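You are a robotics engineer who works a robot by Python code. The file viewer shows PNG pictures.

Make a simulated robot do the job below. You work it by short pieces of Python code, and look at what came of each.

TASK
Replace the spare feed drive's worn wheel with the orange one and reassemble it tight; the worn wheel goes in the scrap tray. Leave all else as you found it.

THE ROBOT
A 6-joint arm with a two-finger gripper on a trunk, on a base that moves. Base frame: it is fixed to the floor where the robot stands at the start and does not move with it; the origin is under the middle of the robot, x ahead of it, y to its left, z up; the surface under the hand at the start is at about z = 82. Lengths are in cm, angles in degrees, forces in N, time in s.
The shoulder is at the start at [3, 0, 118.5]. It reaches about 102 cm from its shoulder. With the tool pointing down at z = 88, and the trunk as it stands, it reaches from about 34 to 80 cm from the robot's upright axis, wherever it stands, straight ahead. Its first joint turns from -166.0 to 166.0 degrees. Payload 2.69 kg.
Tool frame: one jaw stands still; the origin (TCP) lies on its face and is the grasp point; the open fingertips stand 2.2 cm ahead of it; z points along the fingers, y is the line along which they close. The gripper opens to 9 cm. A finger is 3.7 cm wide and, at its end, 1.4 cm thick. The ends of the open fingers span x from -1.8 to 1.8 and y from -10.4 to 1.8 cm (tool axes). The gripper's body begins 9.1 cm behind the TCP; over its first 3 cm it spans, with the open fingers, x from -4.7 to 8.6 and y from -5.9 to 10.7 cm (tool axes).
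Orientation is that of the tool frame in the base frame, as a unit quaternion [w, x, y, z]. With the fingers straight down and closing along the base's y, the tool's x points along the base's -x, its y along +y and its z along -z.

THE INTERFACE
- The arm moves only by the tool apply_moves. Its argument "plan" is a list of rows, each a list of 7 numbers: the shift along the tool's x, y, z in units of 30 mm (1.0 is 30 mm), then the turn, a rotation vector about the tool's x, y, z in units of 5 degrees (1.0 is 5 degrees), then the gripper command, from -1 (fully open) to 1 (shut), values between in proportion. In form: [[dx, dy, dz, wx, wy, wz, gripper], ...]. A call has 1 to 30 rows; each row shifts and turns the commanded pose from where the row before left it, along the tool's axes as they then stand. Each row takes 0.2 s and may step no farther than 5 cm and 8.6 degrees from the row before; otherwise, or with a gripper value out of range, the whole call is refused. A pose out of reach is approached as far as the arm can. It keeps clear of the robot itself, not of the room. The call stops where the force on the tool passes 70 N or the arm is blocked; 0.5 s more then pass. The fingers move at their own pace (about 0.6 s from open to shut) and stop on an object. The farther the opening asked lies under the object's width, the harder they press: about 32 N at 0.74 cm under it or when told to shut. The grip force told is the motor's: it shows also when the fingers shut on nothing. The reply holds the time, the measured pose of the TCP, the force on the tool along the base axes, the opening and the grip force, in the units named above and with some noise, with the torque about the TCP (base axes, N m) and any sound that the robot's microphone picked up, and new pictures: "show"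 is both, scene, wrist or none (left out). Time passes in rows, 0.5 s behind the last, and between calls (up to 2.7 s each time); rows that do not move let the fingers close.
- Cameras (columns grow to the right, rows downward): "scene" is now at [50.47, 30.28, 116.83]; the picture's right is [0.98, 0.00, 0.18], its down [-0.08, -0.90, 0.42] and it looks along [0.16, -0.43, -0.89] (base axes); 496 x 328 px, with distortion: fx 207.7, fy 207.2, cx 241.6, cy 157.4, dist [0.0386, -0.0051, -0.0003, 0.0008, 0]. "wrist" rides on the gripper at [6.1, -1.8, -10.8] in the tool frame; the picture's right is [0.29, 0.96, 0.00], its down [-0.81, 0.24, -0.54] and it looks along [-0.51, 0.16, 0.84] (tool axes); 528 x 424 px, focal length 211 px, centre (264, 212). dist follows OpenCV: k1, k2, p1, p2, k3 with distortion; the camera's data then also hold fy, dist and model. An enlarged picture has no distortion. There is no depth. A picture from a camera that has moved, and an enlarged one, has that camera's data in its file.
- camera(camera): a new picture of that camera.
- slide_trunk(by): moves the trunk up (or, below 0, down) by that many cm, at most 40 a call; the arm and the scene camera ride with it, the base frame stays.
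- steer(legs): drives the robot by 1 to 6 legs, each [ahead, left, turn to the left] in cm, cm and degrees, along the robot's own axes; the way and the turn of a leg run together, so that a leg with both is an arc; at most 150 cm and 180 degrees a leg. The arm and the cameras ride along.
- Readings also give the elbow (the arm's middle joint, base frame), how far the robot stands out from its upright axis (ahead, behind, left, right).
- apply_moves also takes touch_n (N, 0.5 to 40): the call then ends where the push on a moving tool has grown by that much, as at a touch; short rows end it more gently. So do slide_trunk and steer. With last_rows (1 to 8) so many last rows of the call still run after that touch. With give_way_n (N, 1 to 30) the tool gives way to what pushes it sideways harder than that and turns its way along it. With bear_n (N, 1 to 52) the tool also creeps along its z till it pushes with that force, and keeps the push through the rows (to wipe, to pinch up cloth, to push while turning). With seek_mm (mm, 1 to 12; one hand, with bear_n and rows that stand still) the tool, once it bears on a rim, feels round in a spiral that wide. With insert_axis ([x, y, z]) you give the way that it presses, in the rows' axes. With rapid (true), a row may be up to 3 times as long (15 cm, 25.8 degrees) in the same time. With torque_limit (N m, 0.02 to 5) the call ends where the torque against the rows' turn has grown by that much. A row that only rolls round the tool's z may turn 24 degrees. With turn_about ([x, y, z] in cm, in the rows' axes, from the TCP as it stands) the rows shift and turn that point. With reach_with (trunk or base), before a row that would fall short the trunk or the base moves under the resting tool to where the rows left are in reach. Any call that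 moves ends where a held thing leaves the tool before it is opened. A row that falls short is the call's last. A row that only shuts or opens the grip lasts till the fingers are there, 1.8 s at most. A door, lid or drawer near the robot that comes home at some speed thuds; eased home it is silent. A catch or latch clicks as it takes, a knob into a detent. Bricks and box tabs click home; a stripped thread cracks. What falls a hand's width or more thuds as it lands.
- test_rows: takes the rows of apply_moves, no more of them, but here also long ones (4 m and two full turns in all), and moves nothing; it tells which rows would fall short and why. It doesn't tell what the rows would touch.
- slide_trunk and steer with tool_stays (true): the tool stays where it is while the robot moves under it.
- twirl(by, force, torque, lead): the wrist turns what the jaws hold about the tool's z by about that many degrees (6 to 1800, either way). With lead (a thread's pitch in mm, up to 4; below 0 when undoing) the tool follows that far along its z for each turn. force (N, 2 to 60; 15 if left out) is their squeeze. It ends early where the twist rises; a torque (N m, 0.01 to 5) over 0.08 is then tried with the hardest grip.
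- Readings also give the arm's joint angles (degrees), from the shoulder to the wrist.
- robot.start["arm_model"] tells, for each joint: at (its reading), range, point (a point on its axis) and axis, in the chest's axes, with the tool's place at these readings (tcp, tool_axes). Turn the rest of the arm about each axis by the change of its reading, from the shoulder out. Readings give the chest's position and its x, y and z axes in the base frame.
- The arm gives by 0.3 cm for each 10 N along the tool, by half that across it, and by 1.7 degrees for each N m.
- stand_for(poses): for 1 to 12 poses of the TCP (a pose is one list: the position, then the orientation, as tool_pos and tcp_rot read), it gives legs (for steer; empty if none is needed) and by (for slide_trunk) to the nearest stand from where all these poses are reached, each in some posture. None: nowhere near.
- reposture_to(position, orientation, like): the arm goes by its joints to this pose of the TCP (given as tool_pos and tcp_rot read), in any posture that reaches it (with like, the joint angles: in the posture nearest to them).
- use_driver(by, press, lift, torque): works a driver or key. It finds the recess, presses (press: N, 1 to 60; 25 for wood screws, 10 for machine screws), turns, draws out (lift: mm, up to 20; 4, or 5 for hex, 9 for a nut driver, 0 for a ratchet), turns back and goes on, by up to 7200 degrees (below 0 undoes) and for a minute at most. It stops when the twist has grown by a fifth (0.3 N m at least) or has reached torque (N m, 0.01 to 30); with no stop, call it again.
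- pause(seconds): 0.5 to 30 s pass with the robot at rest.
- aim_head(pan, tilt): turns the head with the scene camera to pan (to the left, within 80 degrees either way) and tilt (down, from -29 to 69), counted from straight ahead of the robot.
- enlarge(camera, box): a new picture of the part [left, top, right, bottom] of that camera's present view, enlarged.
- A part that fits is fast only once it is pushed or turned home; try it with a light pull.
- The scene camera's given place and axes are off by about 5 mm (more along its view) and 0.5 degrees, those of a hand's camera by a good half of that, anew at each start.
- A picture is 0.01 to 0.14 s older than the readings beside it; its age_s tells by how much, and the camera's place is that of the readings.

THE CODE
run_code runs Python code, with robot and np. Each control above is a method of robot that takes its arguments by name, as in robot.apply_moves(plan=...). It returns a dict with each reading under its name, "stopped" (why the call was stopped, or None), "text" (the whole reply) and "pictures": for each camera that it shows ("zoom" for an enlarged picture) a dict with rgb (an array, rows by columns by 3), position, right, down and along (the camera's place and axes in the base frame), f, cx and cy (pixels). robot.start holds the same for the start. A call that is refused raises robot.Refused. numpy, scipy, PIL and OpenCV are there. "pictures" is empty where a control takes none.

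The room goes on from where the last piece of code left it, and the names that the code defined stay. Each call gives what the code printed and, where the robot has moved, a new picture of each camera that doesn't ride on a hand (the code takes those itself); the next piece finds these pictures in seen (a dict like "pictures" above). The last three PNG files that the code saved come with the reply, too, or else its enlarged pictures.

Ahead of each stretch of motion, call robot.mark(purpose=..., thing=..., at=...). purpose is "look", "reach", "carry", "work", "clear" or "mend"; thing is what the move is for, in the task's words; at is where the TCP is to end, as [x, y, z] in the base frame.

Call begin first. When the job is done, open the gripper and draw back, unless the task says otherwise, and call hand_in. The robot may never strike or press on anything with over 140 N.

Request:
begin()

```text
The code runs in /workdir/runs/start0.
t: 0.0
tool_pos: [48.81, 23.01, 109.85]
tcp_rot: [0.0, 0.0, 1.0, -0.001]
wrist_force: [1.3, 0.7, 0.1]
wrist_torque: [0.0, 0.0, 0.01]
opening: 9.02
finger_force: 0.1
joint angles: [-26.7, 22.7, 0.0, 106.4, -0.1, 50.9, 26.8]
elbow: [20.08, 8.56, 154.32]
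trunk travel left (down, up): [-25.4, 28.6]
robot x, y, heading: [0.15, 0.08, -0.0]
stands out: [54.8, 27.0, 34.6, 27.0]
chest position: [0.27, 0.21, 118.58]
chest axes: [[1.0, 0.0, -0.0026], [0.0, 1.0, -0.0011], [0.0026, 0.0011, 1.0]]
head pan, tilt: [-10.4, 25.3]
at 0 s; pictures: scene
```

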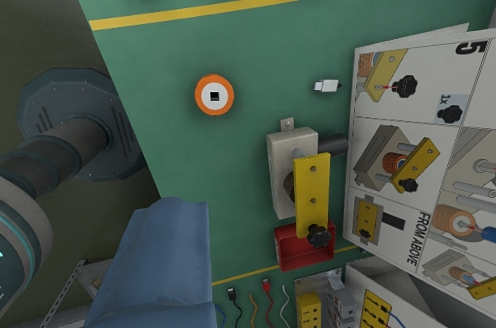

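```python
import numpy as np, json
from PIL import Image
print({k:(v if k not in('pictures',) else list(v)) for k,v in robot.start.items()})
def save(p,name,scale=2):
    im=Image.fromarray(np.asarray(p['rgb']).astype(np.uint8)); im=im.resize((im.width*scale,im.height*scale),Image.LANCZOS); im.save(name)
r=robot.camera(camera='scene'); s0=r['pictures']['scene']; save(s0,'s0.png')
print({k:v for k,v in s0.items() if k!='rgb'})
r=robot.camera(camera='wrist'); w0=r['pictures']['wrist']; save(w0,'w0.png')
print({k:v for k,v in w0.items() if k!='rgb'})
```

```text
{'stopped': None, 'text': 't: 0.0\ntool_pos: [48.81, 23.01, 109.85]\ntcp_rot: [0.0, 0.0, 1.0, -0.001]\nwrist_force: [1.3, 0.7, 0.1]\nwrist_torque: [0.0, 0.0, 0.01]\nopening: 9.02\nfinger_force: 0.1\njoint angles: [-26.7, 22.7, 0.0, 106.4, -0.1, 50.9, 26.8]\nelbow: [20.08, 8.56, 154.32]\ntrunk travel left (down, up): [-25.4, 28.6]\nrobot x, y, heading: [0.15, 0.08, -0.0]\nstands out: [54.8, 27.0, 34.6, 27.0]\nchest position: [0.27, 0.21, 118.58]\nchest axes: [[1.0, 0.0, -0.0026], [0.0, 1.0, -0.0011], [0.0026, 0.0011, 1.0]]\nhead pan, tilt: [-10.4, 25.3]', 't': 0.0, 'tool_pos': [48.81, 23.01, 109.85], 'tcp_rot': [0.0, 0.0, 1.0, -0.001], 'wrist_force': [1.3, 0.7, 0.1], 'wrist_torque': [0.0, 0.0, 0.01], 'opening': 9.02, 'finger_force': 0.1, 'joint angles': [-26.7, 22.7, 0.0, 106.4, -0.1, 50.9, 26.8], 'elbow': [20.08, 8.56, 154.32], 'trunk travel left (down, up)': [-25.4, 28.6], 'robot x, y, heading': [0.15, 0.08, -0.0], 'stands out': [54.8, 27.0, 34.6, 27.0], 'chest position': [0.27, 0.21, 118.58], 'chest axes': [[1.0, 0.0, -0.0026], [0.0, 1.0, -0.0011], [0.0026, 0.0011, 1.0]], 'head pan, tilt': [-10.4, 25.3], 'pictures': ['scene', 'wrist'], 'arm_model': {'at': [-26.74, 22.69, 0.0, 106.37, -0.05, 50.86, 26.77], 'range':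 [[-164.0, 164.0], [-84.0, 118.0], [0.0, 0.0], [2.0, 147.0], [-164.0, 164.0], [-115.0, 115.0], [-172.0, 172.0]], 'point': [[2.74, -0.11, -17.24], [2.69, -0.13, 0.07], [6.86, 1.97, 11.31], [19.83, 8.51, 36.02], [30.37, 13.83, 31.58], [48.07, 22.74, 15.59], [48.1, 22.75, 8.59]], 'axis': [[0.0026, 0.0011, -1.0], [-0.45, 0.8931, -0.0002], [0.0, 0.0, 0.0], [-0.45, 0.8931, -0.0002], [0.6951, 0.3501, -0.6279], [-0.4504, 0.8928, -0.0009], [0.0042, 0.0011, -1.0]], 'slides': [False, False, False, False, False, False, False], 'tcp': [48.17, 22.77, -8.21], 'tool_axes': [[-1.0, 0.0, -0.0042], [0.0, 1.0, 0.0011], [0.0042, 0.0011, -1.0]]}}
{'position': array([ 50.47,  30.28, 116.83]), 'right': array([9.837e-01, 2.000e-04, 1.799e-01]), 'down': array([-0.0768, -0.9039,  0.4207]), 'along': array([ 0.1627, -0.4277, -0.8892]), 'f': 207.7, 'cx': 241.6, 'cy': 157.4, 'fy': 207.2, 'dist': array([ 0.0386, -0.0051, -0.0003,  0.0008,  0.    ]), 'model': 'radial', 'age_s': 0.03}
{'position': array([ 42.62,  21.17, 120.55]), 'right': array([-0.2875,  0.9578, -0.001 ]), 'down': array([0.8092, 0.2435, 0.5347]), 'along': array([ 0.5124,  0.1529, -0.845 ]), 'f': 210.6, 'cx': 264.0, 'cy': 212.0, 'age_s': 0.024}
at 0 s; pictures: s0.png, w0.png
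```

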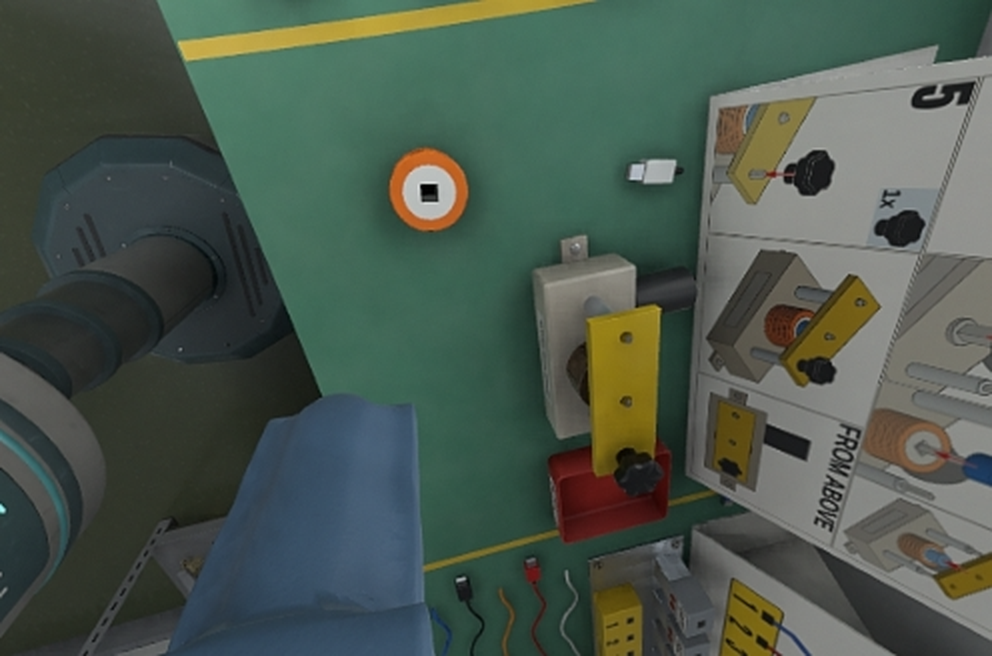

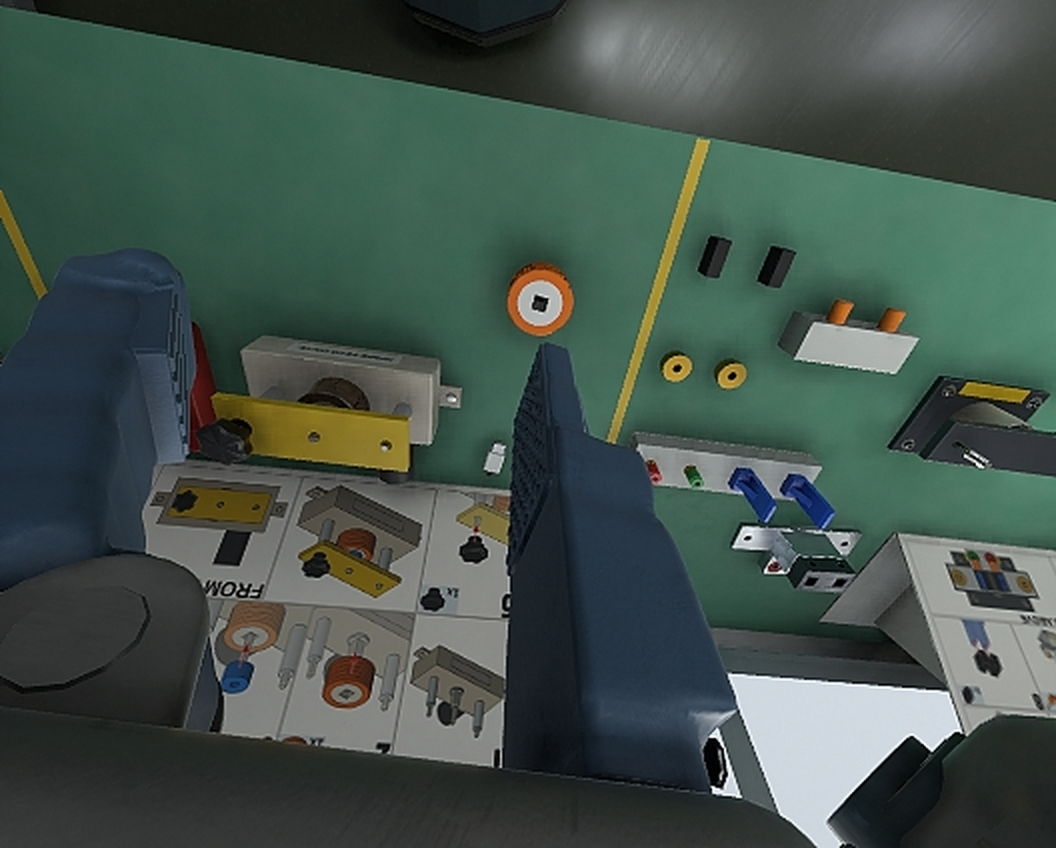

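```python
def zoom(cam,box,name,rot=0,scale=2):
    r=robot.enlarge(camera=cam,box=box); p=r['pictures']['zoom']
    im=Image.fromarray(np.asarray(p['rgb']).astype(np.uint8))
    im=im.resize((im.width*scale,im.height*scale),Image.LANCZOS)
    if rot: im=im.rotate(rot,expand=True)
    im.save(name); return p
z1=zoom('scene',[330,20,496,328],'z1.png',rot=90)
print(z1['rgb'].shape,{k:v for k,v in z1.items() if k!='rgb'})
z2=zoom('wrist',[70,220,270,390],'z2.png',rot=180)
z3=zoom('scene',[240,110,370,280],'z3.png',rot=0)
print(z2['rgb'].shape,z3['rgb'].shape)
```

```text
(324, 496, 3) {'position': array([ 50.47,  30.28, 116.83]), 'right': array([9.837e-01, 2.000e-04, 1.799e-01]), 'down': array([-0.0768, -0.9039,  0.4207]), 'along': array([ 0.1627, -0.4277, -0.8892]), 'f': 223.8, 'cx': 217.5, 'cy': 145.0, 'age_s': 0.03}
(424, 528, 3) (324, 496, 3)
at 0 s; pictures: z1.png, z2.png, z3.png
```

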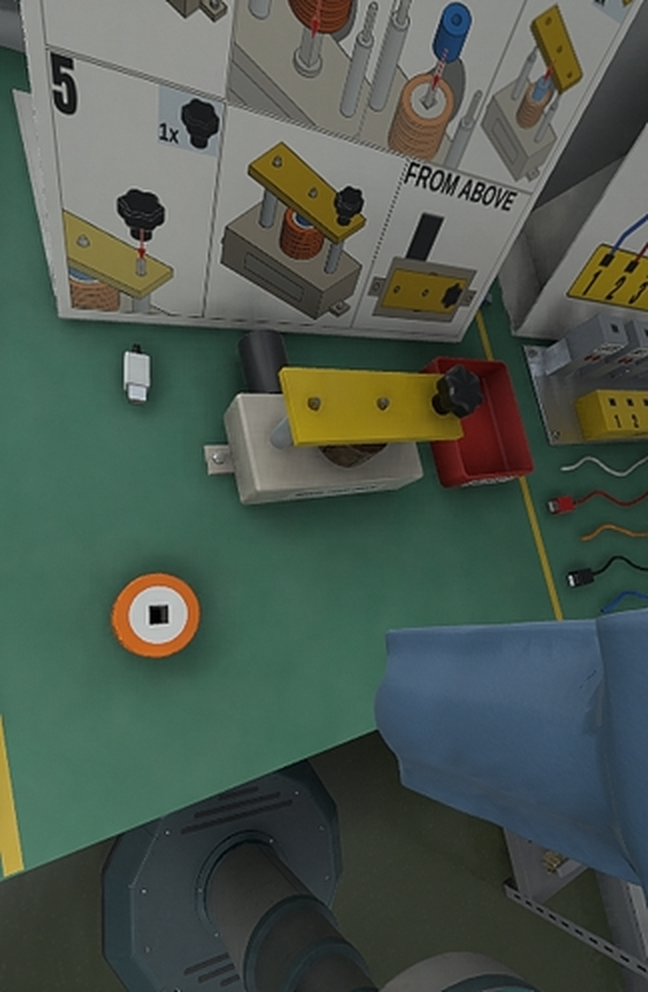

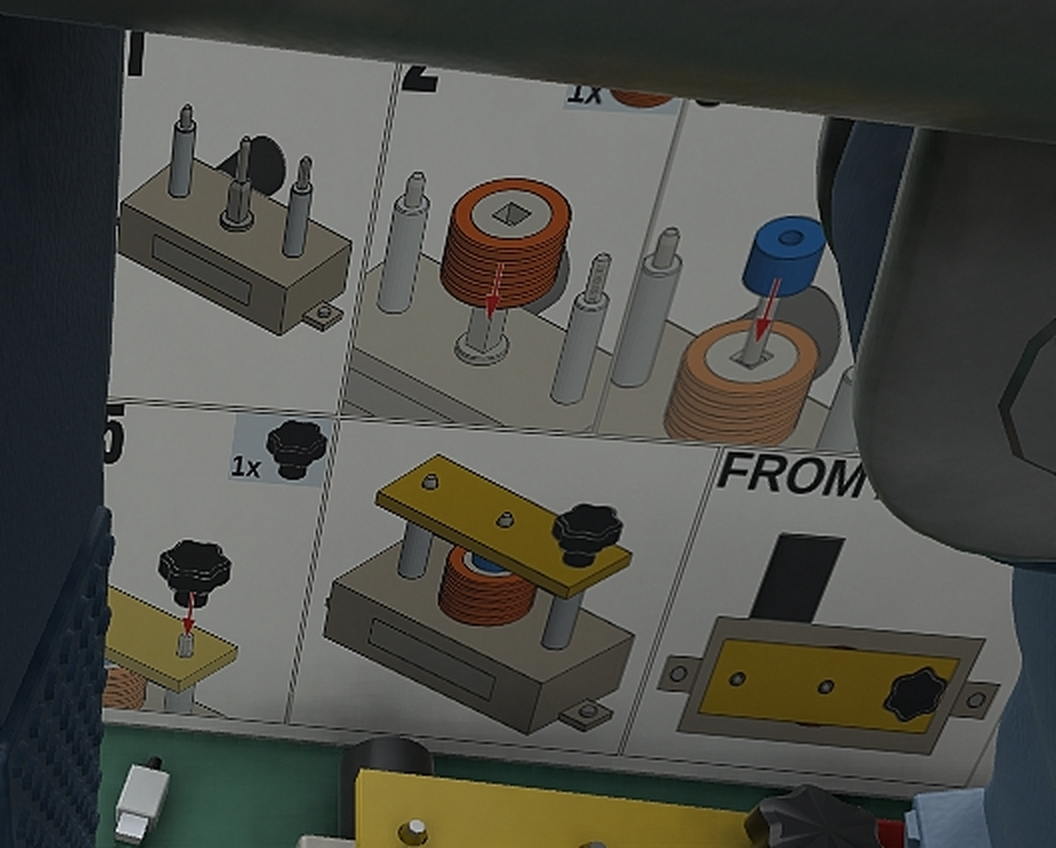

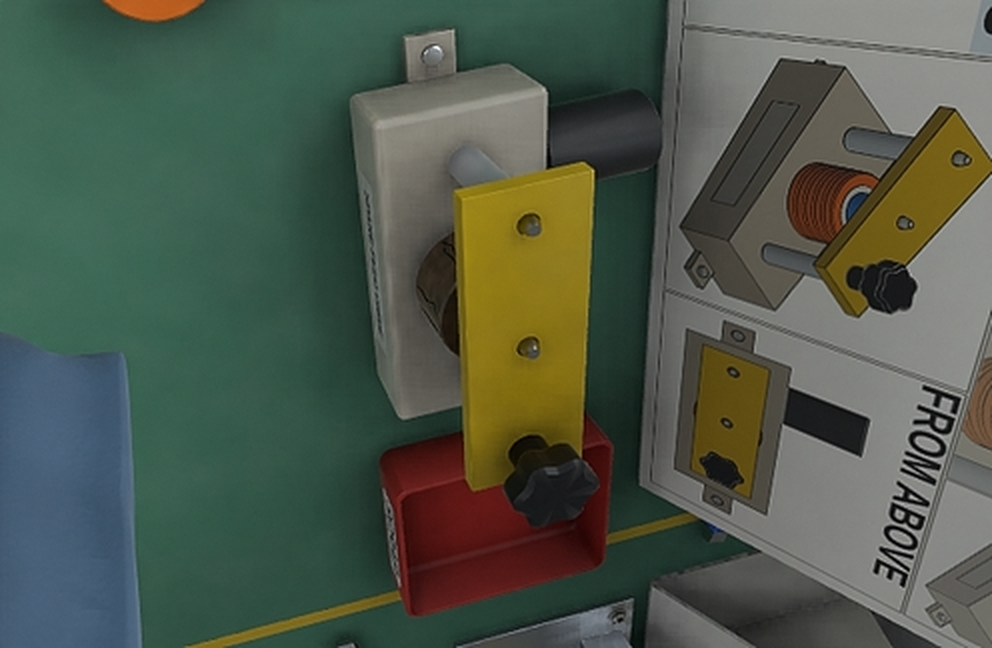

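```python
zs_plate=zoom('scene',[270,140,350,255],'a.png')
zw_plate=zoom('wrist',[92,160,237,250],'b.png')
zs_wheel=zoom('scene',[180,68,250,122],'c.png')
for z in (zs_plate,zw_plate,zs_wheel): print({k:v for k,v in z.items() if k!='rgb'})
```

```text
{'position': array([ 50.47,  30.28, 116.83]), 'right': array([9.837e-01, 2.000e-04, 1.799e-01]), 'down': array([-0.0768, -0.9039,  0.4207]), 'along': array([ 0.1627, -0.4277, -0.8892]), 'f': 588.8, 'cx': 56.2, 'cy': 49.2, 'age_s': 0.03}
{'position': array([ 42.62,  21.17, 120.55]), 'right': array([-0.2875,  0.9578, -0.001 ]), 'down': array([0.8092, 0.2435, 0.5347]), 'along': array([ 0.5124,  0.1529, -0.845 ]), 'f': 766.8, 'cx': 626.3, 'cy': 237.5, 'age_s': 0.024}
{'position': array([ 50.47,  30.28, 116.83]), 'right': array([9.837e-01, 2.000e-04, 1.799e-01]), 'down': array([-0.0768, -0.9039,  0.4207]), 'along': array([ 0.1627, -0.4277, -0.8892]), 'f': 1256.8, 'cx': 408.3, 'cy': 538.3, 'age_s': 0.03}
at 0 s; pictures: a.png, b.png, c.png
```

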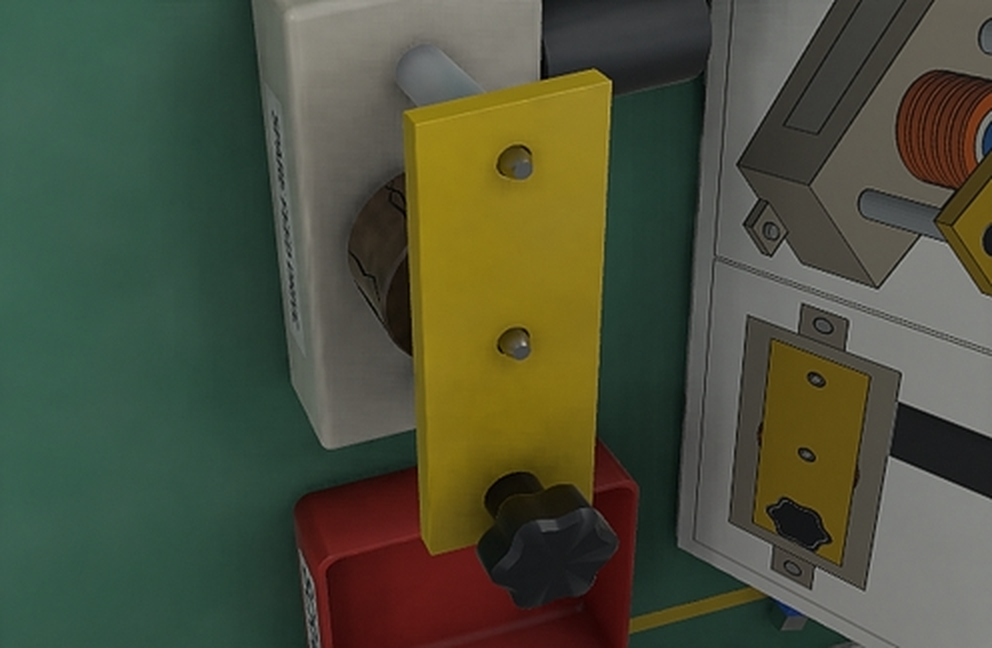

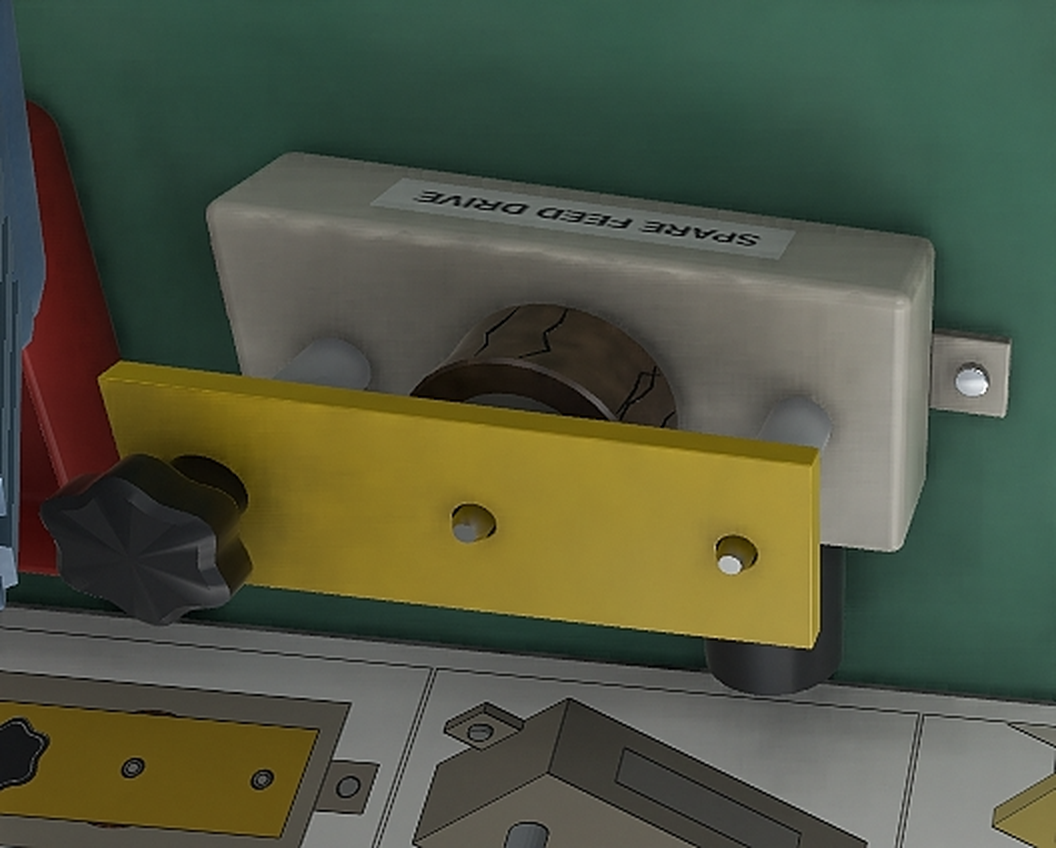

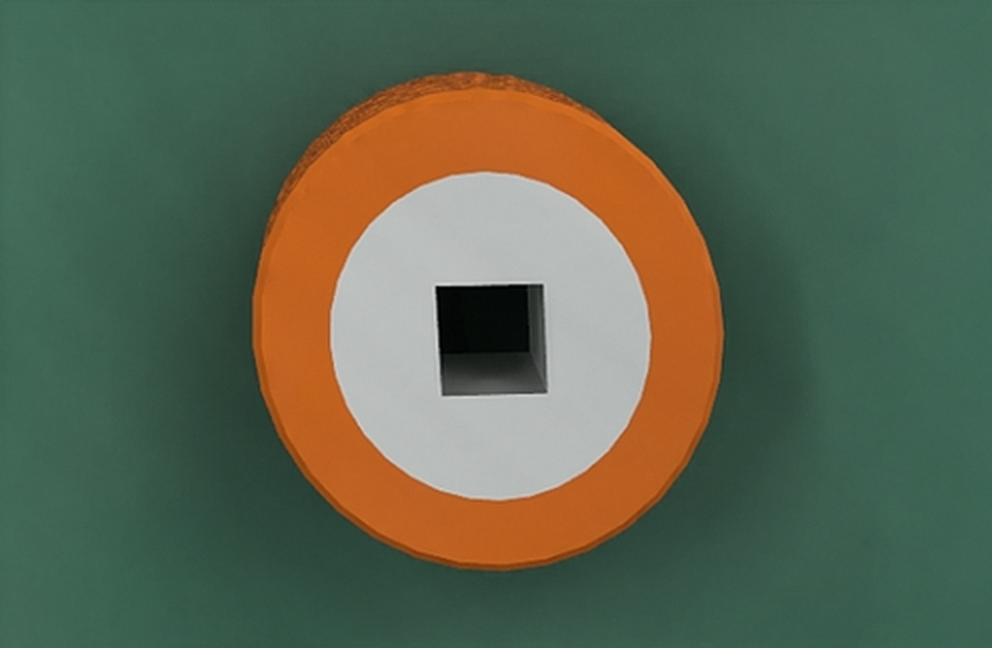

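```python
import cv2
from scipy.spatial.transform import Rotation as Rot
np.set_printoptions(precision=3,suppress=True)
def ray(p,u,v,s=2):
    u=u/s; v=v/s
    x=(u-p['cx'])/p['f']; y=(v-p['cy'])/p.get('fy',p['f'])
    if 'dist' in p:
        q=cv2.undistortPoints(np.array([[[x,y]]],float),np.eye(3),np.array(p['dist'],float))[0,0]; x,y=q
    d=np.array(p['along'])+x*np.array(p['right'])+y*np.array(p['down'])
    return np.array(p['position'],float),d/np.linalg.norm(d)
def onz(p,u,v,z,s=2):
    o,d=ray(p,u,v,s); return o+d*(z-o[2])/d[2]
def tri(*obs):
    A=np.zeros((3,3));b=np.zeros(3);rs=[ray(*o) for o in obs]
    for o,d in rs:
        M=np.eye(3)-np.outer(d,d);A+=M;b+=M@o
    X=np.linalg.solve(A,b)
    return X,[round(float(np.linalg.norm(np.cross(X-o,d))),3) for o,d in rs]
def proj(p,X,s=2):
    M=np.array([p['right'],p['down'],p['along']]).T
    c=np.linalg.solve(M,np.array(X,float)-p['position'])
    return np.array([p['cx']+p['f']*c[0]/c[2],p['cy']+p.get('fy',p['f'])*c[1]/c[2]])*s
for n,a,b in [('pinL',(522,169),(730,564)),('pinC',(521,352),(466,531)),('knob',(557,565),(127,555)),('c1',(414,124),(812,465)),('c2',(611,82),(811,648)),('c3',(429,556),(99,378))]:
    print(n,tri((zs_plate,*a),(zw_plate,*b)))
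print('screw',tri((z3,432,55),(zw_plate,971,380)))
zw_wheel=zoom('wrist',[230,118,310,182],'a.png')
zw_knob=zoom('wrist',[80,190,160,254],'b.png')
zs_knob=zoom('scene',[270,215,350,275],'c.png')
```

```text
pinL (array([65.71 , 15.552, 92.174]), [0.136, 0.136])
pinC (array([66.397,  9.819, 92.414]), [0.212, 0.212])
knob (array([67.198,  3.982, 94.698]), [0.249, 0.249])
c1 (array([62.767, 16.913, 91.761]), [0.116, 0.116])
c2 (array([68.176, 17.584, 91.581]), [0.161, 0.161])
c3 (array([64.651,  2.275, 92.299]), [0.193, 0.193])
screw (array([65.356, 19.473, 81.874]), [0.044, 0.044])
at 0 s; pictures: a.png, b.png, c.png
```

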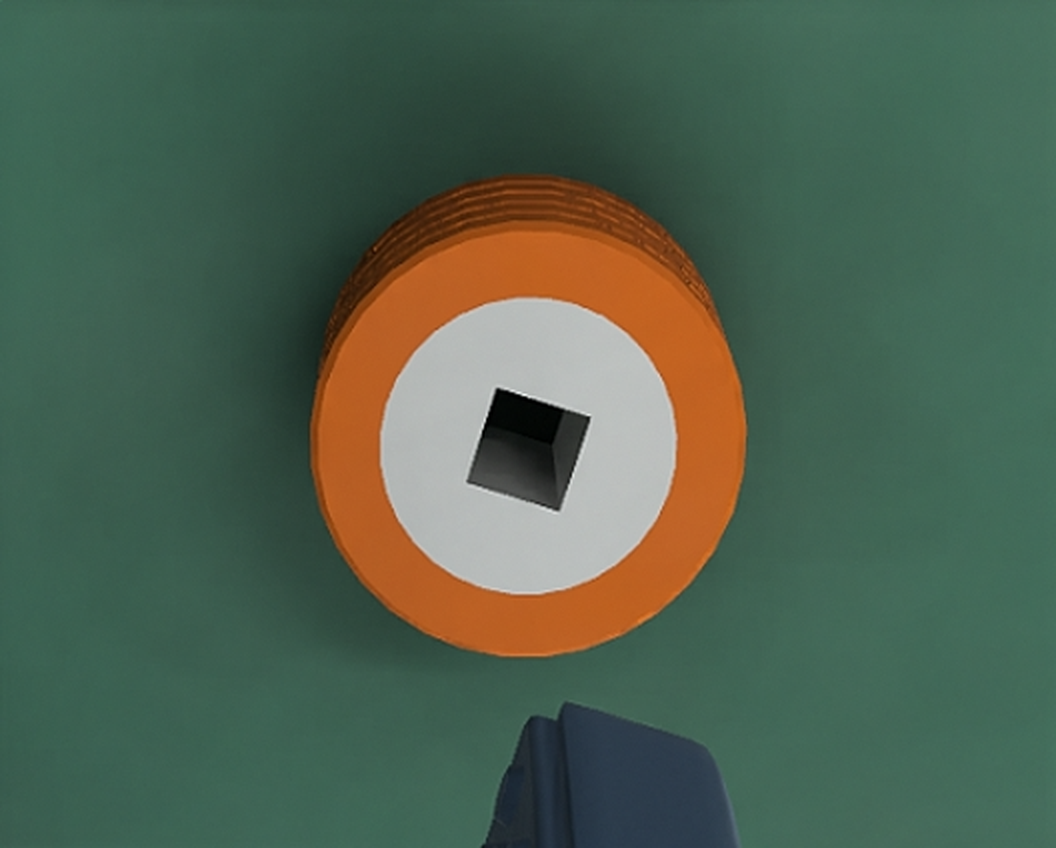

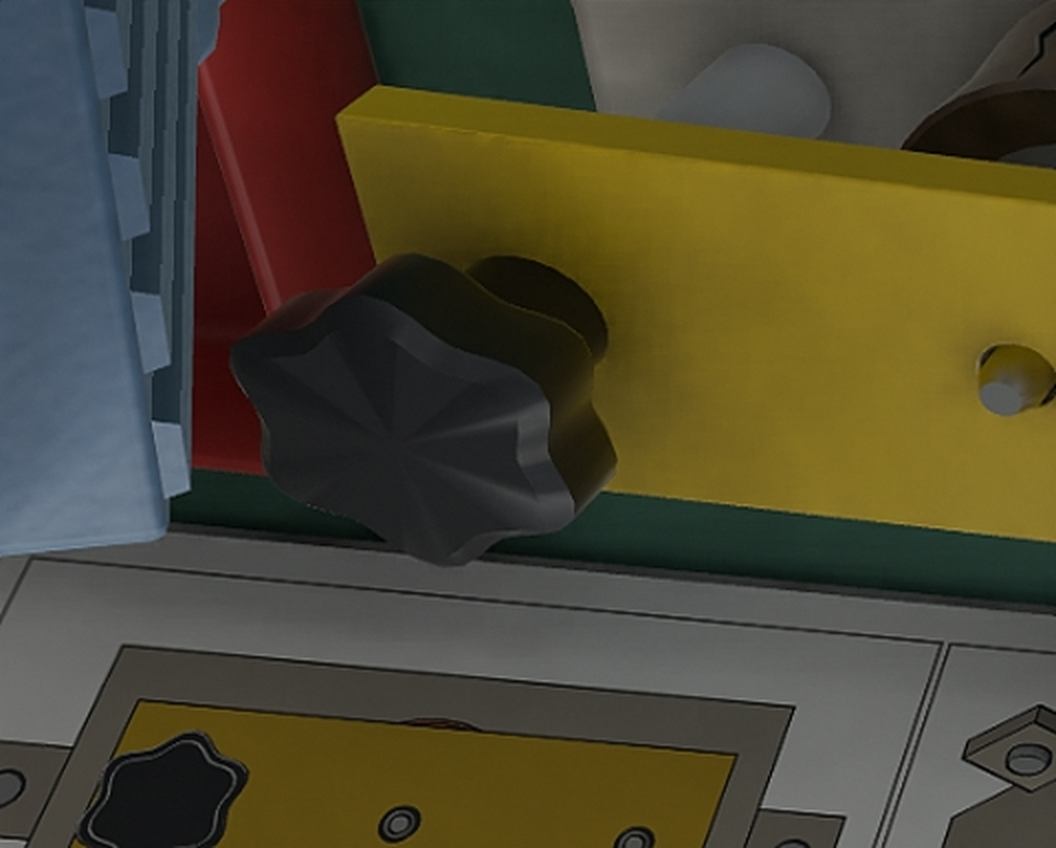

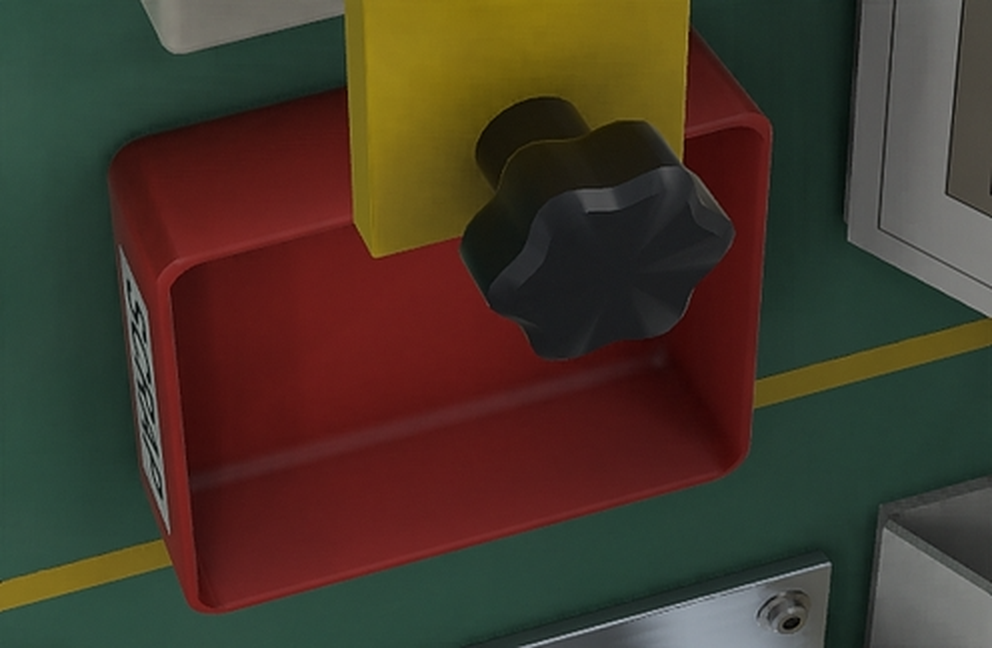

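```python
for a,b in [((436,286),(591,416)),((544,284),(560,511)),((548,393),(467,482)),((442,396),(497,387))]:
    print('hole',tri((zs_wheel,*a),(zw_wheel,*b)))
print('knob',tri((zs_knob,621,279),(zw_knob,394,446)))
print('card',onz(s0,709,96,81.8),onz(s0,686,478,81.8))
print('tray rim',[onz(zs_knob,*q,86) for q in [(160,268),(772,112),(748,470),(192,615)]])
print('tray foot',onz(zs_knob,108,150,81.8))
print('table edge',onz(s0,160,0,81.8),onz(s0,322,395,81.8))
print('yellow',onz(s0,182,50,81.8),onz(s0,430,568,81.8))
for q in [(231,358),(357,293),(543,393),(573,515),(447,565),(270,478)]:
    X=onz(zw_knob,*q,94.4); c=onz(zw_knob,394,446,94.7); d=X-c; print(X,np.hypot(*d[:2]),np.degrees(np.arctan2(d[1],d[0])))
zoom('scene',[60,180,240,328],'a.png')
zoom('wrist',[0,110,160,300],'b.png')
zc=zoom('scene',[400,120,496,328],'c.png',rot=90)
```

```text
hole (array([51.7  , 25.839, 84.802]), [0.094, 0.094])
hole (array([53.004, 25.834, 84.775]), [0.083, 0.083])
hole (array([52.979, 24.546, 84.839]), [0.07, 0.07])
hole (array([51.676, 24.557, 84.915]), [0.081, 0.081])
knob (array([67.128,  4.164, 94.913]), [0.26, 0.26])
card [75.617 31.658 81.8  ] [ 83.671 -12.38   81.8  ]
tray rim [array([64.111, -4.586, 86.   ]), array([76.936, -2.747, 86.   ]), array([ 78.604, -13.501,  86.   ]), array([ 65.678, -15.151,  86.   ])]
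tray foot [64.501 -5.602 81.8  ]
table edge [36.782 36.453 81.8  ] [41.227  6.266 81.8  ]
yellow [37.215 33.93  81.8  ] [ 50.032 -21.489  81.8  ]
[66.488  2.344 94.4  ] 1.921722278006999 -104.85582794702042
[65.143  3.792 94.4  ] 1.8825095152127196 -167.45546160702494
[65.979  5.698 94.4  ] 1.8007418972155516 123.77747249988097
[67.72   5.931 94.4  ] 1.8816390563811232 66.8353290662848
[68.938  4.456 94.4  ] 1.9742073332205285 7.411263542547003
[68.168  2.581 94.4  ] 2.0088566757065904 -53.748466328853176
at 0 s; pictures: a.png, b.png, c.png
```

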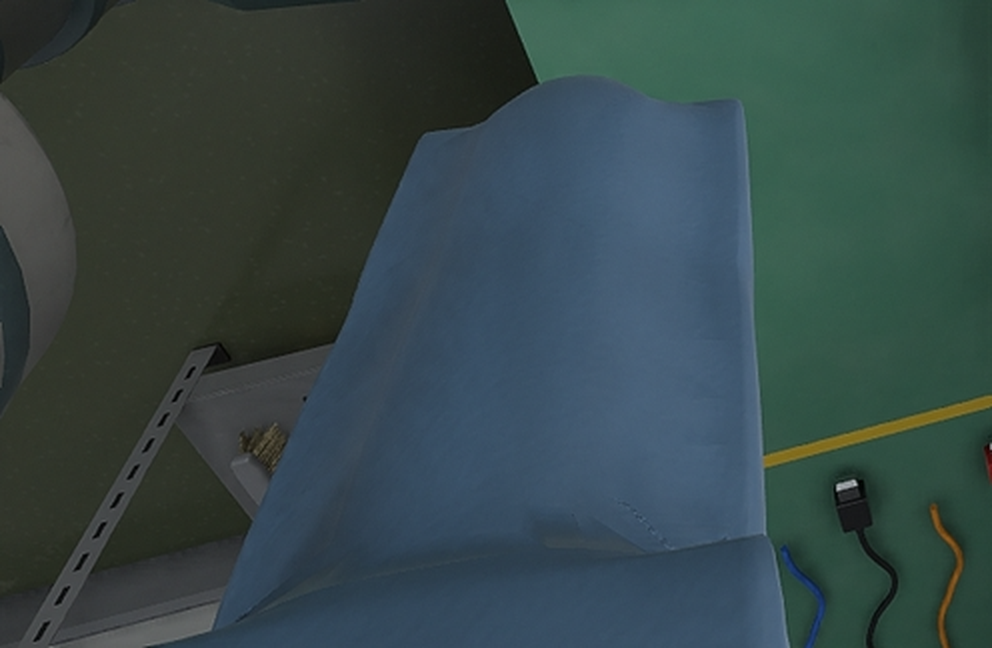

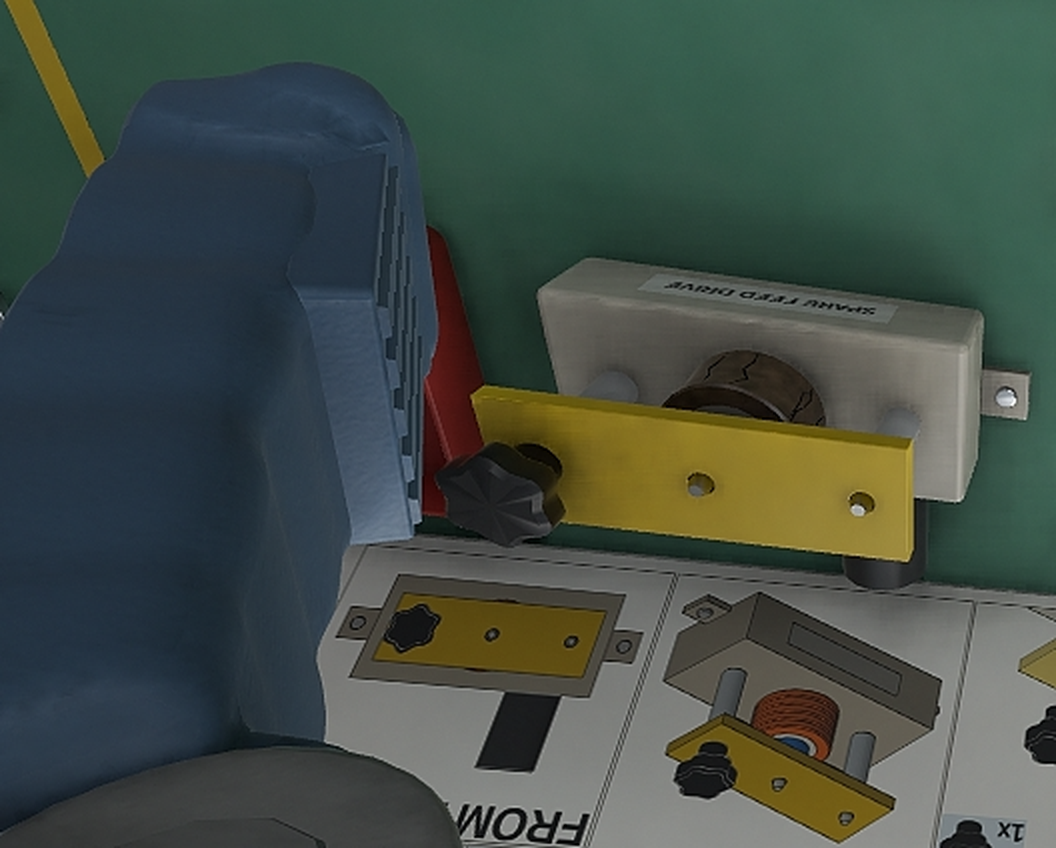

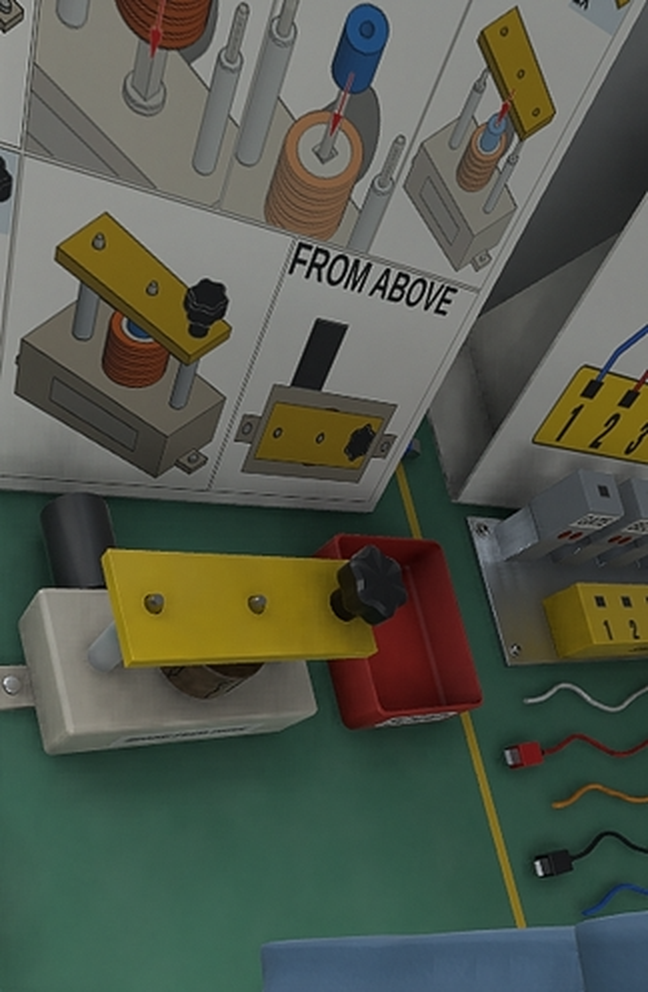

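```python
print('card mid',tri((s0,925,252),(w0,420,616)))
def R_of(q): return Rot.from_quat([q[1],q[2],q[3],q[0]])
def q_of(R): x,y,z,w=R.as_quat(); return [w,x,y,z]
R0=R_of([0,0,1,0])
def Ryaw(a): return Rot.from_euler('z',a,degrees=True)*R0
def yaw_of(R):
    m=R.as_matrix(); return np.degrees(np.arctan2(-m[0,1],m[1,1]))
P0=np.array(robot.start['tool_pos']); Rs=R_of(robot.start['tcp_rot'])
def ray_tool(p,u,v,P,R,s=2):
    o,d=ray(p,u,v,s); return R.inv().apply(o-P),R.inv().apply(d)
def on_tool(p,u,v,P,R,ax,val,s=2):
    o,d=ray_tool(p,u,v,P,R,s); return o+d*(val-o[ax])/d[ax]
zf=zoom('wrist',[0,110,160,300],'b.png')
for q in [(386,152),(373,298),(408,537),(400,115),(437,330),(420,520)]:
    print('mov',q,on_tool(zf,*q,P0,Rs,1,-9.02))
zg=zoom('wrist',[220,160,360,300],'a.png')
zoom('wrist',[380,320,528,424],'c.png')
def rows_between(P,R,P1,R1,n,g):
    rows=[];rv=(R.inv()*R1).as_rotvec()/n; Rc=R
    for i in range(n):
        d=Rc.inv().apply((np.array(P1)-P)/n)
        rows.append([*(d/3),*(np.degrees(rv)/5),g]); Rc=Rc*Rot.from_rotvec(rv)
    return [[float(x) for x in r] for r in rows]
print(robot.test_rows(plan=rows_between(P0,Rs,[66.9,6.5,103],Ryaw(7),10,-1))['text'])
```

```text
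card mid (array([83.724, 21.941, 94.974]), [0.248, 0.248])
mov (386, 152) [ 1.355 -9.02  -0.726]
mov (373, 298) [-0.126 -9.02  -1.224]
mov (408, 537) [-3.426 -9.02  -1.31 ]
mov (400, 115) [ 1.68  -9.02  -0.453]
mov (437, 330) [-0.949 -9.02  -0.331]
mov (420, 520) [-3.334 -9.02  -1.072]
every row is in reach
at 0 s; pictures: scene, b.png, a.png, c.png
```

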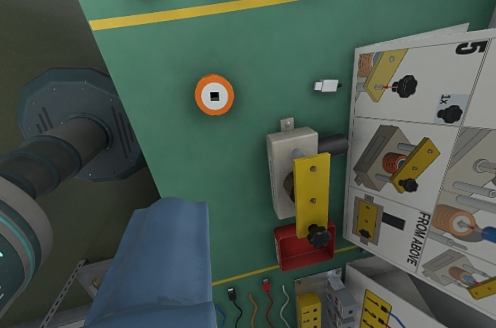

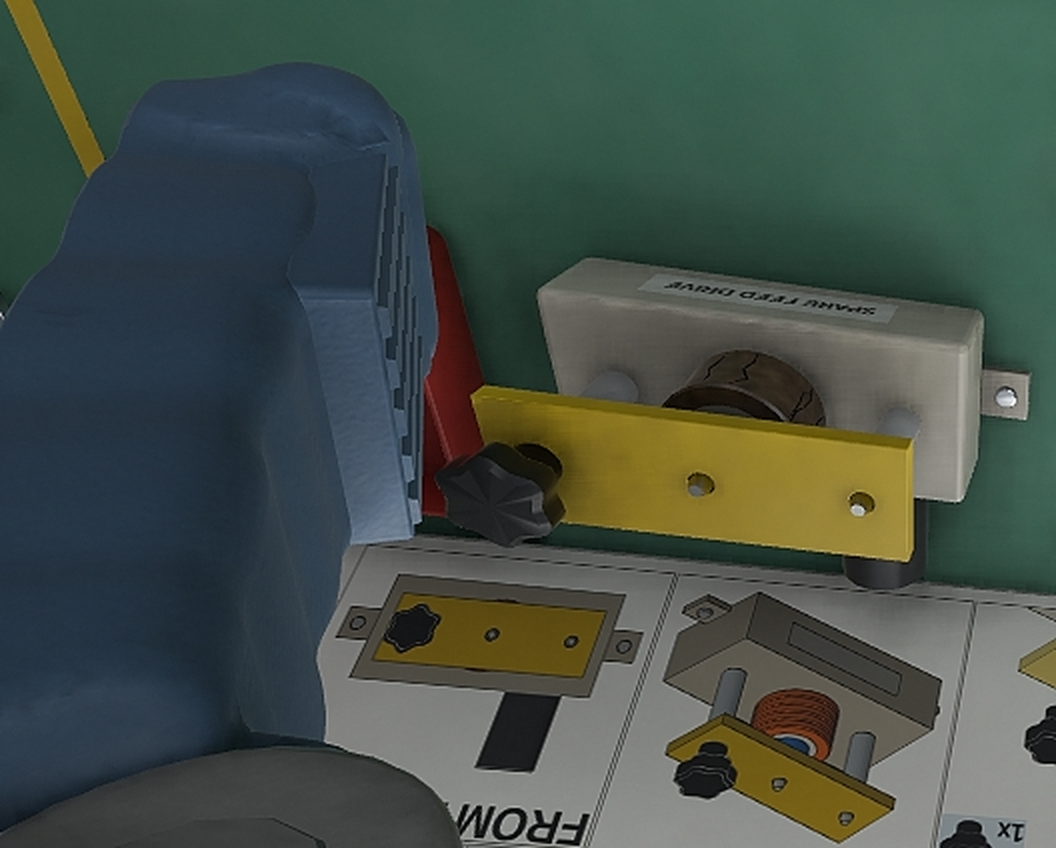

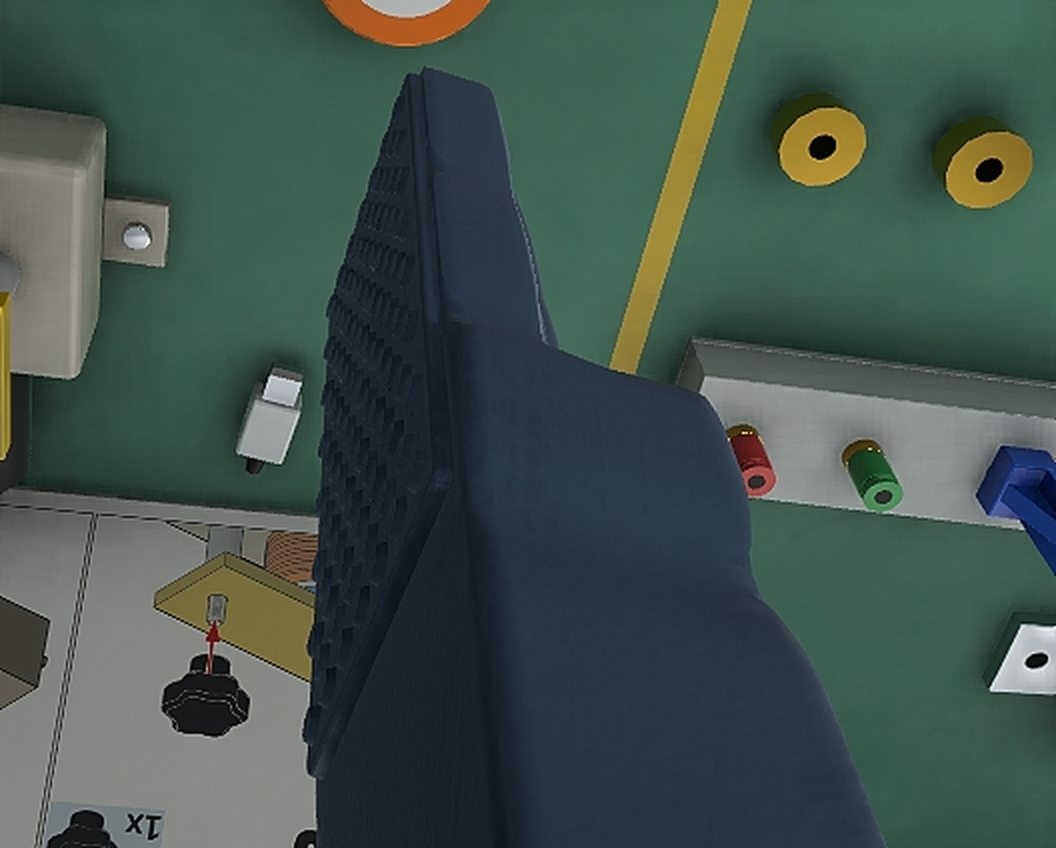

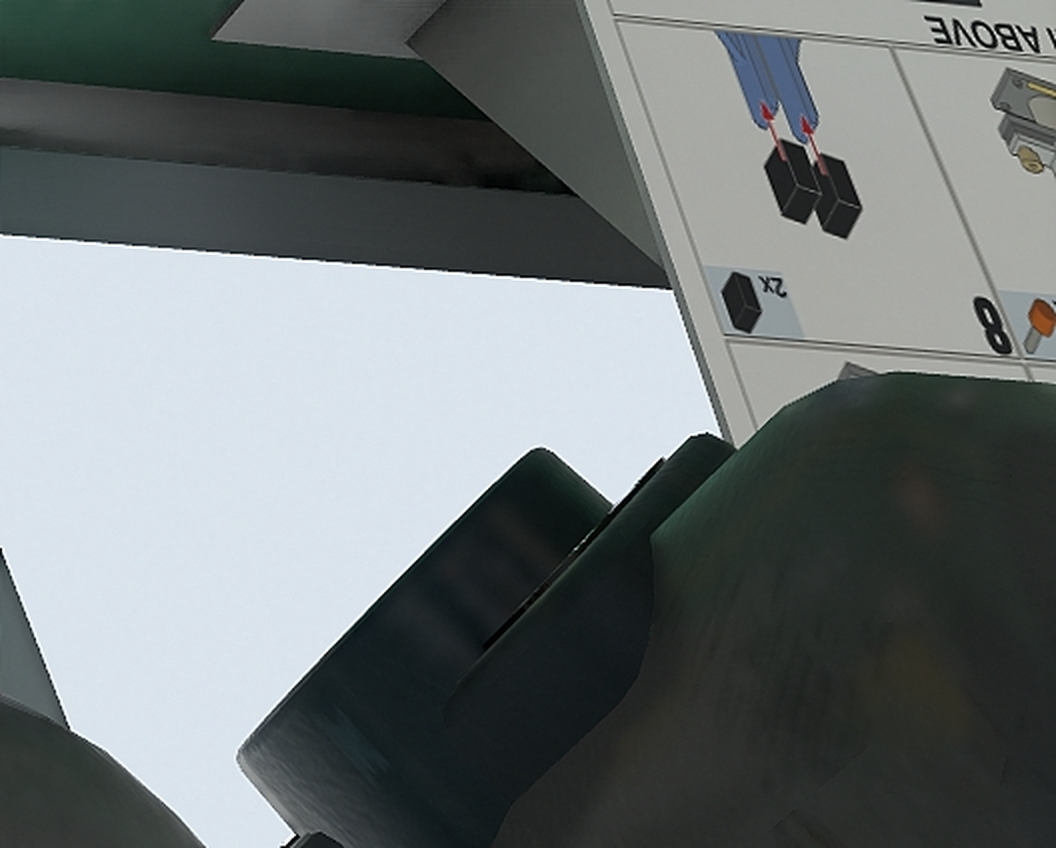

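```python
from scipy.spatial.transform import Slerp
CP=P0.copy(); CR=Rs; CG=-1.0; LAST=robot.start
def G(w): return float(np.clip(1-2*w/9.0,-1,1))
def show(r):
    R=R_of(r['tcp_rot']); z=R.as_matrix()[:,2]
    print('t',r['t'],'pos',r['tool_pos'],'yaw %.2f'%yaw_of(R),'tilt',np.round(np.degrees(z[:2]),2),'F',r['wrist_force'],'T',r['wrist_torque'],'open',r['opening'],'ff',r['finger_force'],'stop',r['stopped'])
    known=('t:','tool_pos','tcp_rot','wrist_force','wrist_torque','opening','finger_force','joint angles','elbow','trunk travel','robot x','stands out','chest','head pan')
    for l in r['text'].split('\n'):
        if l and not l.startswith(known): print('   >',l)
def rows_from(poses,P,R):
    rows=[]
    for p,Rn,g in poses:
        d=R.inv().apply(np.array(p)-P); rv=np.degrees((R.inv()*Rn).as_rotvec())
        rows.append([float(x) for x in (*(d/3),*(rv/5),g)]); P=np.array(p,float); R=Rn
    return rows
def run(poses,**kw):
    global CP,CR,CG,LAST
    for i in range(0,len(poses),30):
        ch=poses[i:i+30]
        r=robot.apply_moves(plan=rows_from(ch,CP,CR),**kw); LAST=r
        if r['stopped']:
            CP=np.array(r['tool_pos']); CR=R_of(r['tcp_rot']); CG=ch[-1][2]; break
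        CP=np.array(ch[-1][0],float); CR=ch[-1][1]; CG=ch[-1][2]
    show(r); return r
def path(wps,R1=None,g=None,v=3.0,w=7.0,rad=4.0,turn=(0,1),gspan=(0,1)):
    pts=[CP.copy()]+[np.array(p,float) for p in wps]
    dense=[pts[0]]
    for i in range(1,len(pts)-1):
        a,b,c=pts[i-1],pts[i],pts[i+1]; la=np.linalg.norm(b-a); lc=np.linalg.norm(c-b)
        ra=min(rad,la*(0.5 if i>1 else 0.9)); rc=min(rad,lc*(0.5 if i<len(pts)-2 else 0.9))
        s=b+(a-b)/la*ra; e=b+(c-b)/lc*rc
        for t in np.linspace(0,1,15): dense.append((1-t)**2*s+2*t*(1-t)*b+t*t*e)
    dense.append(pts[-1]); dense=np.array(dense)
    L=np.r_[0,np.cumsum(np.linalg.norm(np.diff(dense,axis=0),axis=1))]
    R1=CR if R1 is None else R1; g=CG if g is None else g
    rv=(CR.inv()*R1).as_rotvec(); ang=np.degrees(np.linalg.norm(rv))
    n=int(max(2,np.ceil(max(L[-1]/v,ang/w/(turn[1]-turn[0]))/0.75)))
    def prof(t,a=0.25):
        k=1/(1-a)
        return k*t*t/(2*a) if t<a else (1-k*(1-t)**2/(2*a) if t>1-a else k*(t-a/2))
    out=[]
    for i in range(1,n+1):
        s=prof(i/n); p=np.array([np.interp(s*L[-1],L,dense[:,k]) for k in range(3)])
        u=np.clip((s-turn[0])/(turn[1]-turn[0]),0,1); ug=np.clip((s-gspan[0])/(gspan[1]-gspan[0]),0,1)
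        out.append((p,CR*Rot.from_rotvec(rv*u),float(CG+(g-CG)*ug)))
    return out
def go(wps,R1=None,g=None,kw={},**k): return run(path(wps,R1,g,**k),**kw)
def here(): return np.array(LAST['tool_pos']),R_of(LAST['tcp_rot'])
robot.mark(purpose='reach',thing='star knob of the spare feed drive',at=[66.9,6.0,94.9])
r=go([[66.8,6.4,103]],Ryaw(7),G(5.5))
print(r['text'])
r=robot.camera(camera='wrist'); w1=r['pictures']['wrist']; save(w1,'w.png')
r=robot.camera(camera='scene'); s1=r['pictures']['scene']; save(s1,'s.png')
print({k:v for k,v in s1.items() if k!='rgb'}); print(r.keys())
```

```text
t 3.5 pos [66.64, 6.3, 103.09] yaw 6.88 tilt [0.1  0.24] F [0.6, -0.7, 0.6] T [-0.03, -0.02, 0.01] open 5.52 ff 0.0 stop None
   > joints allow a turn about the tool's z of: [170.0, -170.0]
t: 3.5
tool_pos: [66.64, 6.3, 103.09]
tcp_rot: [0.001, -0.06, 0.998, 0.002]
wrist_force: [0.6, -0.7, 0.6]
wrist_torque: [-0.03, -0.02, 0.01]
opening: 5.52
finger_force: 0.0
joint angles: [-5.6, 42.9, 0.0, 82.2, 0.2, 54.6, -1.4]
elbow: [33.42, 3.23, 145.62]
joints allow a turn about the tool's z of: [170.0, -170.0]
trunk travel left (down, up): [-25.4, 28.6]
robot x, y, heading: [0.15, 0.08, -0.0]
stands out: [71.7, 27.0, 27.0, 27.0]
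chest position: [0.27, 0.1, 118.47]
chest axes: [[1.0, 0.0, -0.0037], [0.0, 1.0, -0.0003], [0.0037, 0.0003, 1.0]]
head pan, tilt: [-10.4, 25.3]
{'position': array([ 67.43,  13.71, 110.11]), 'right': array([0.976, 0.117, 0.182]), 'down': array([ 0.032, -0.908,  0.417]), 'along': array([ 0.214, -0.402, -0.89 ]), 'f': 207.7, 'cx': 241.6, 'cy': 157.4, 'fy': 207.2, 'dist': array([ 0.039, -0.005, -0.   ,  0.001,  0.   ]), 'model': 'radial', 'age_s': 0.021}
dict_keys(['stopped', 'text', 'taken', 'pictures'])
at 4 s; pictures: scene, w.png, s.png
```

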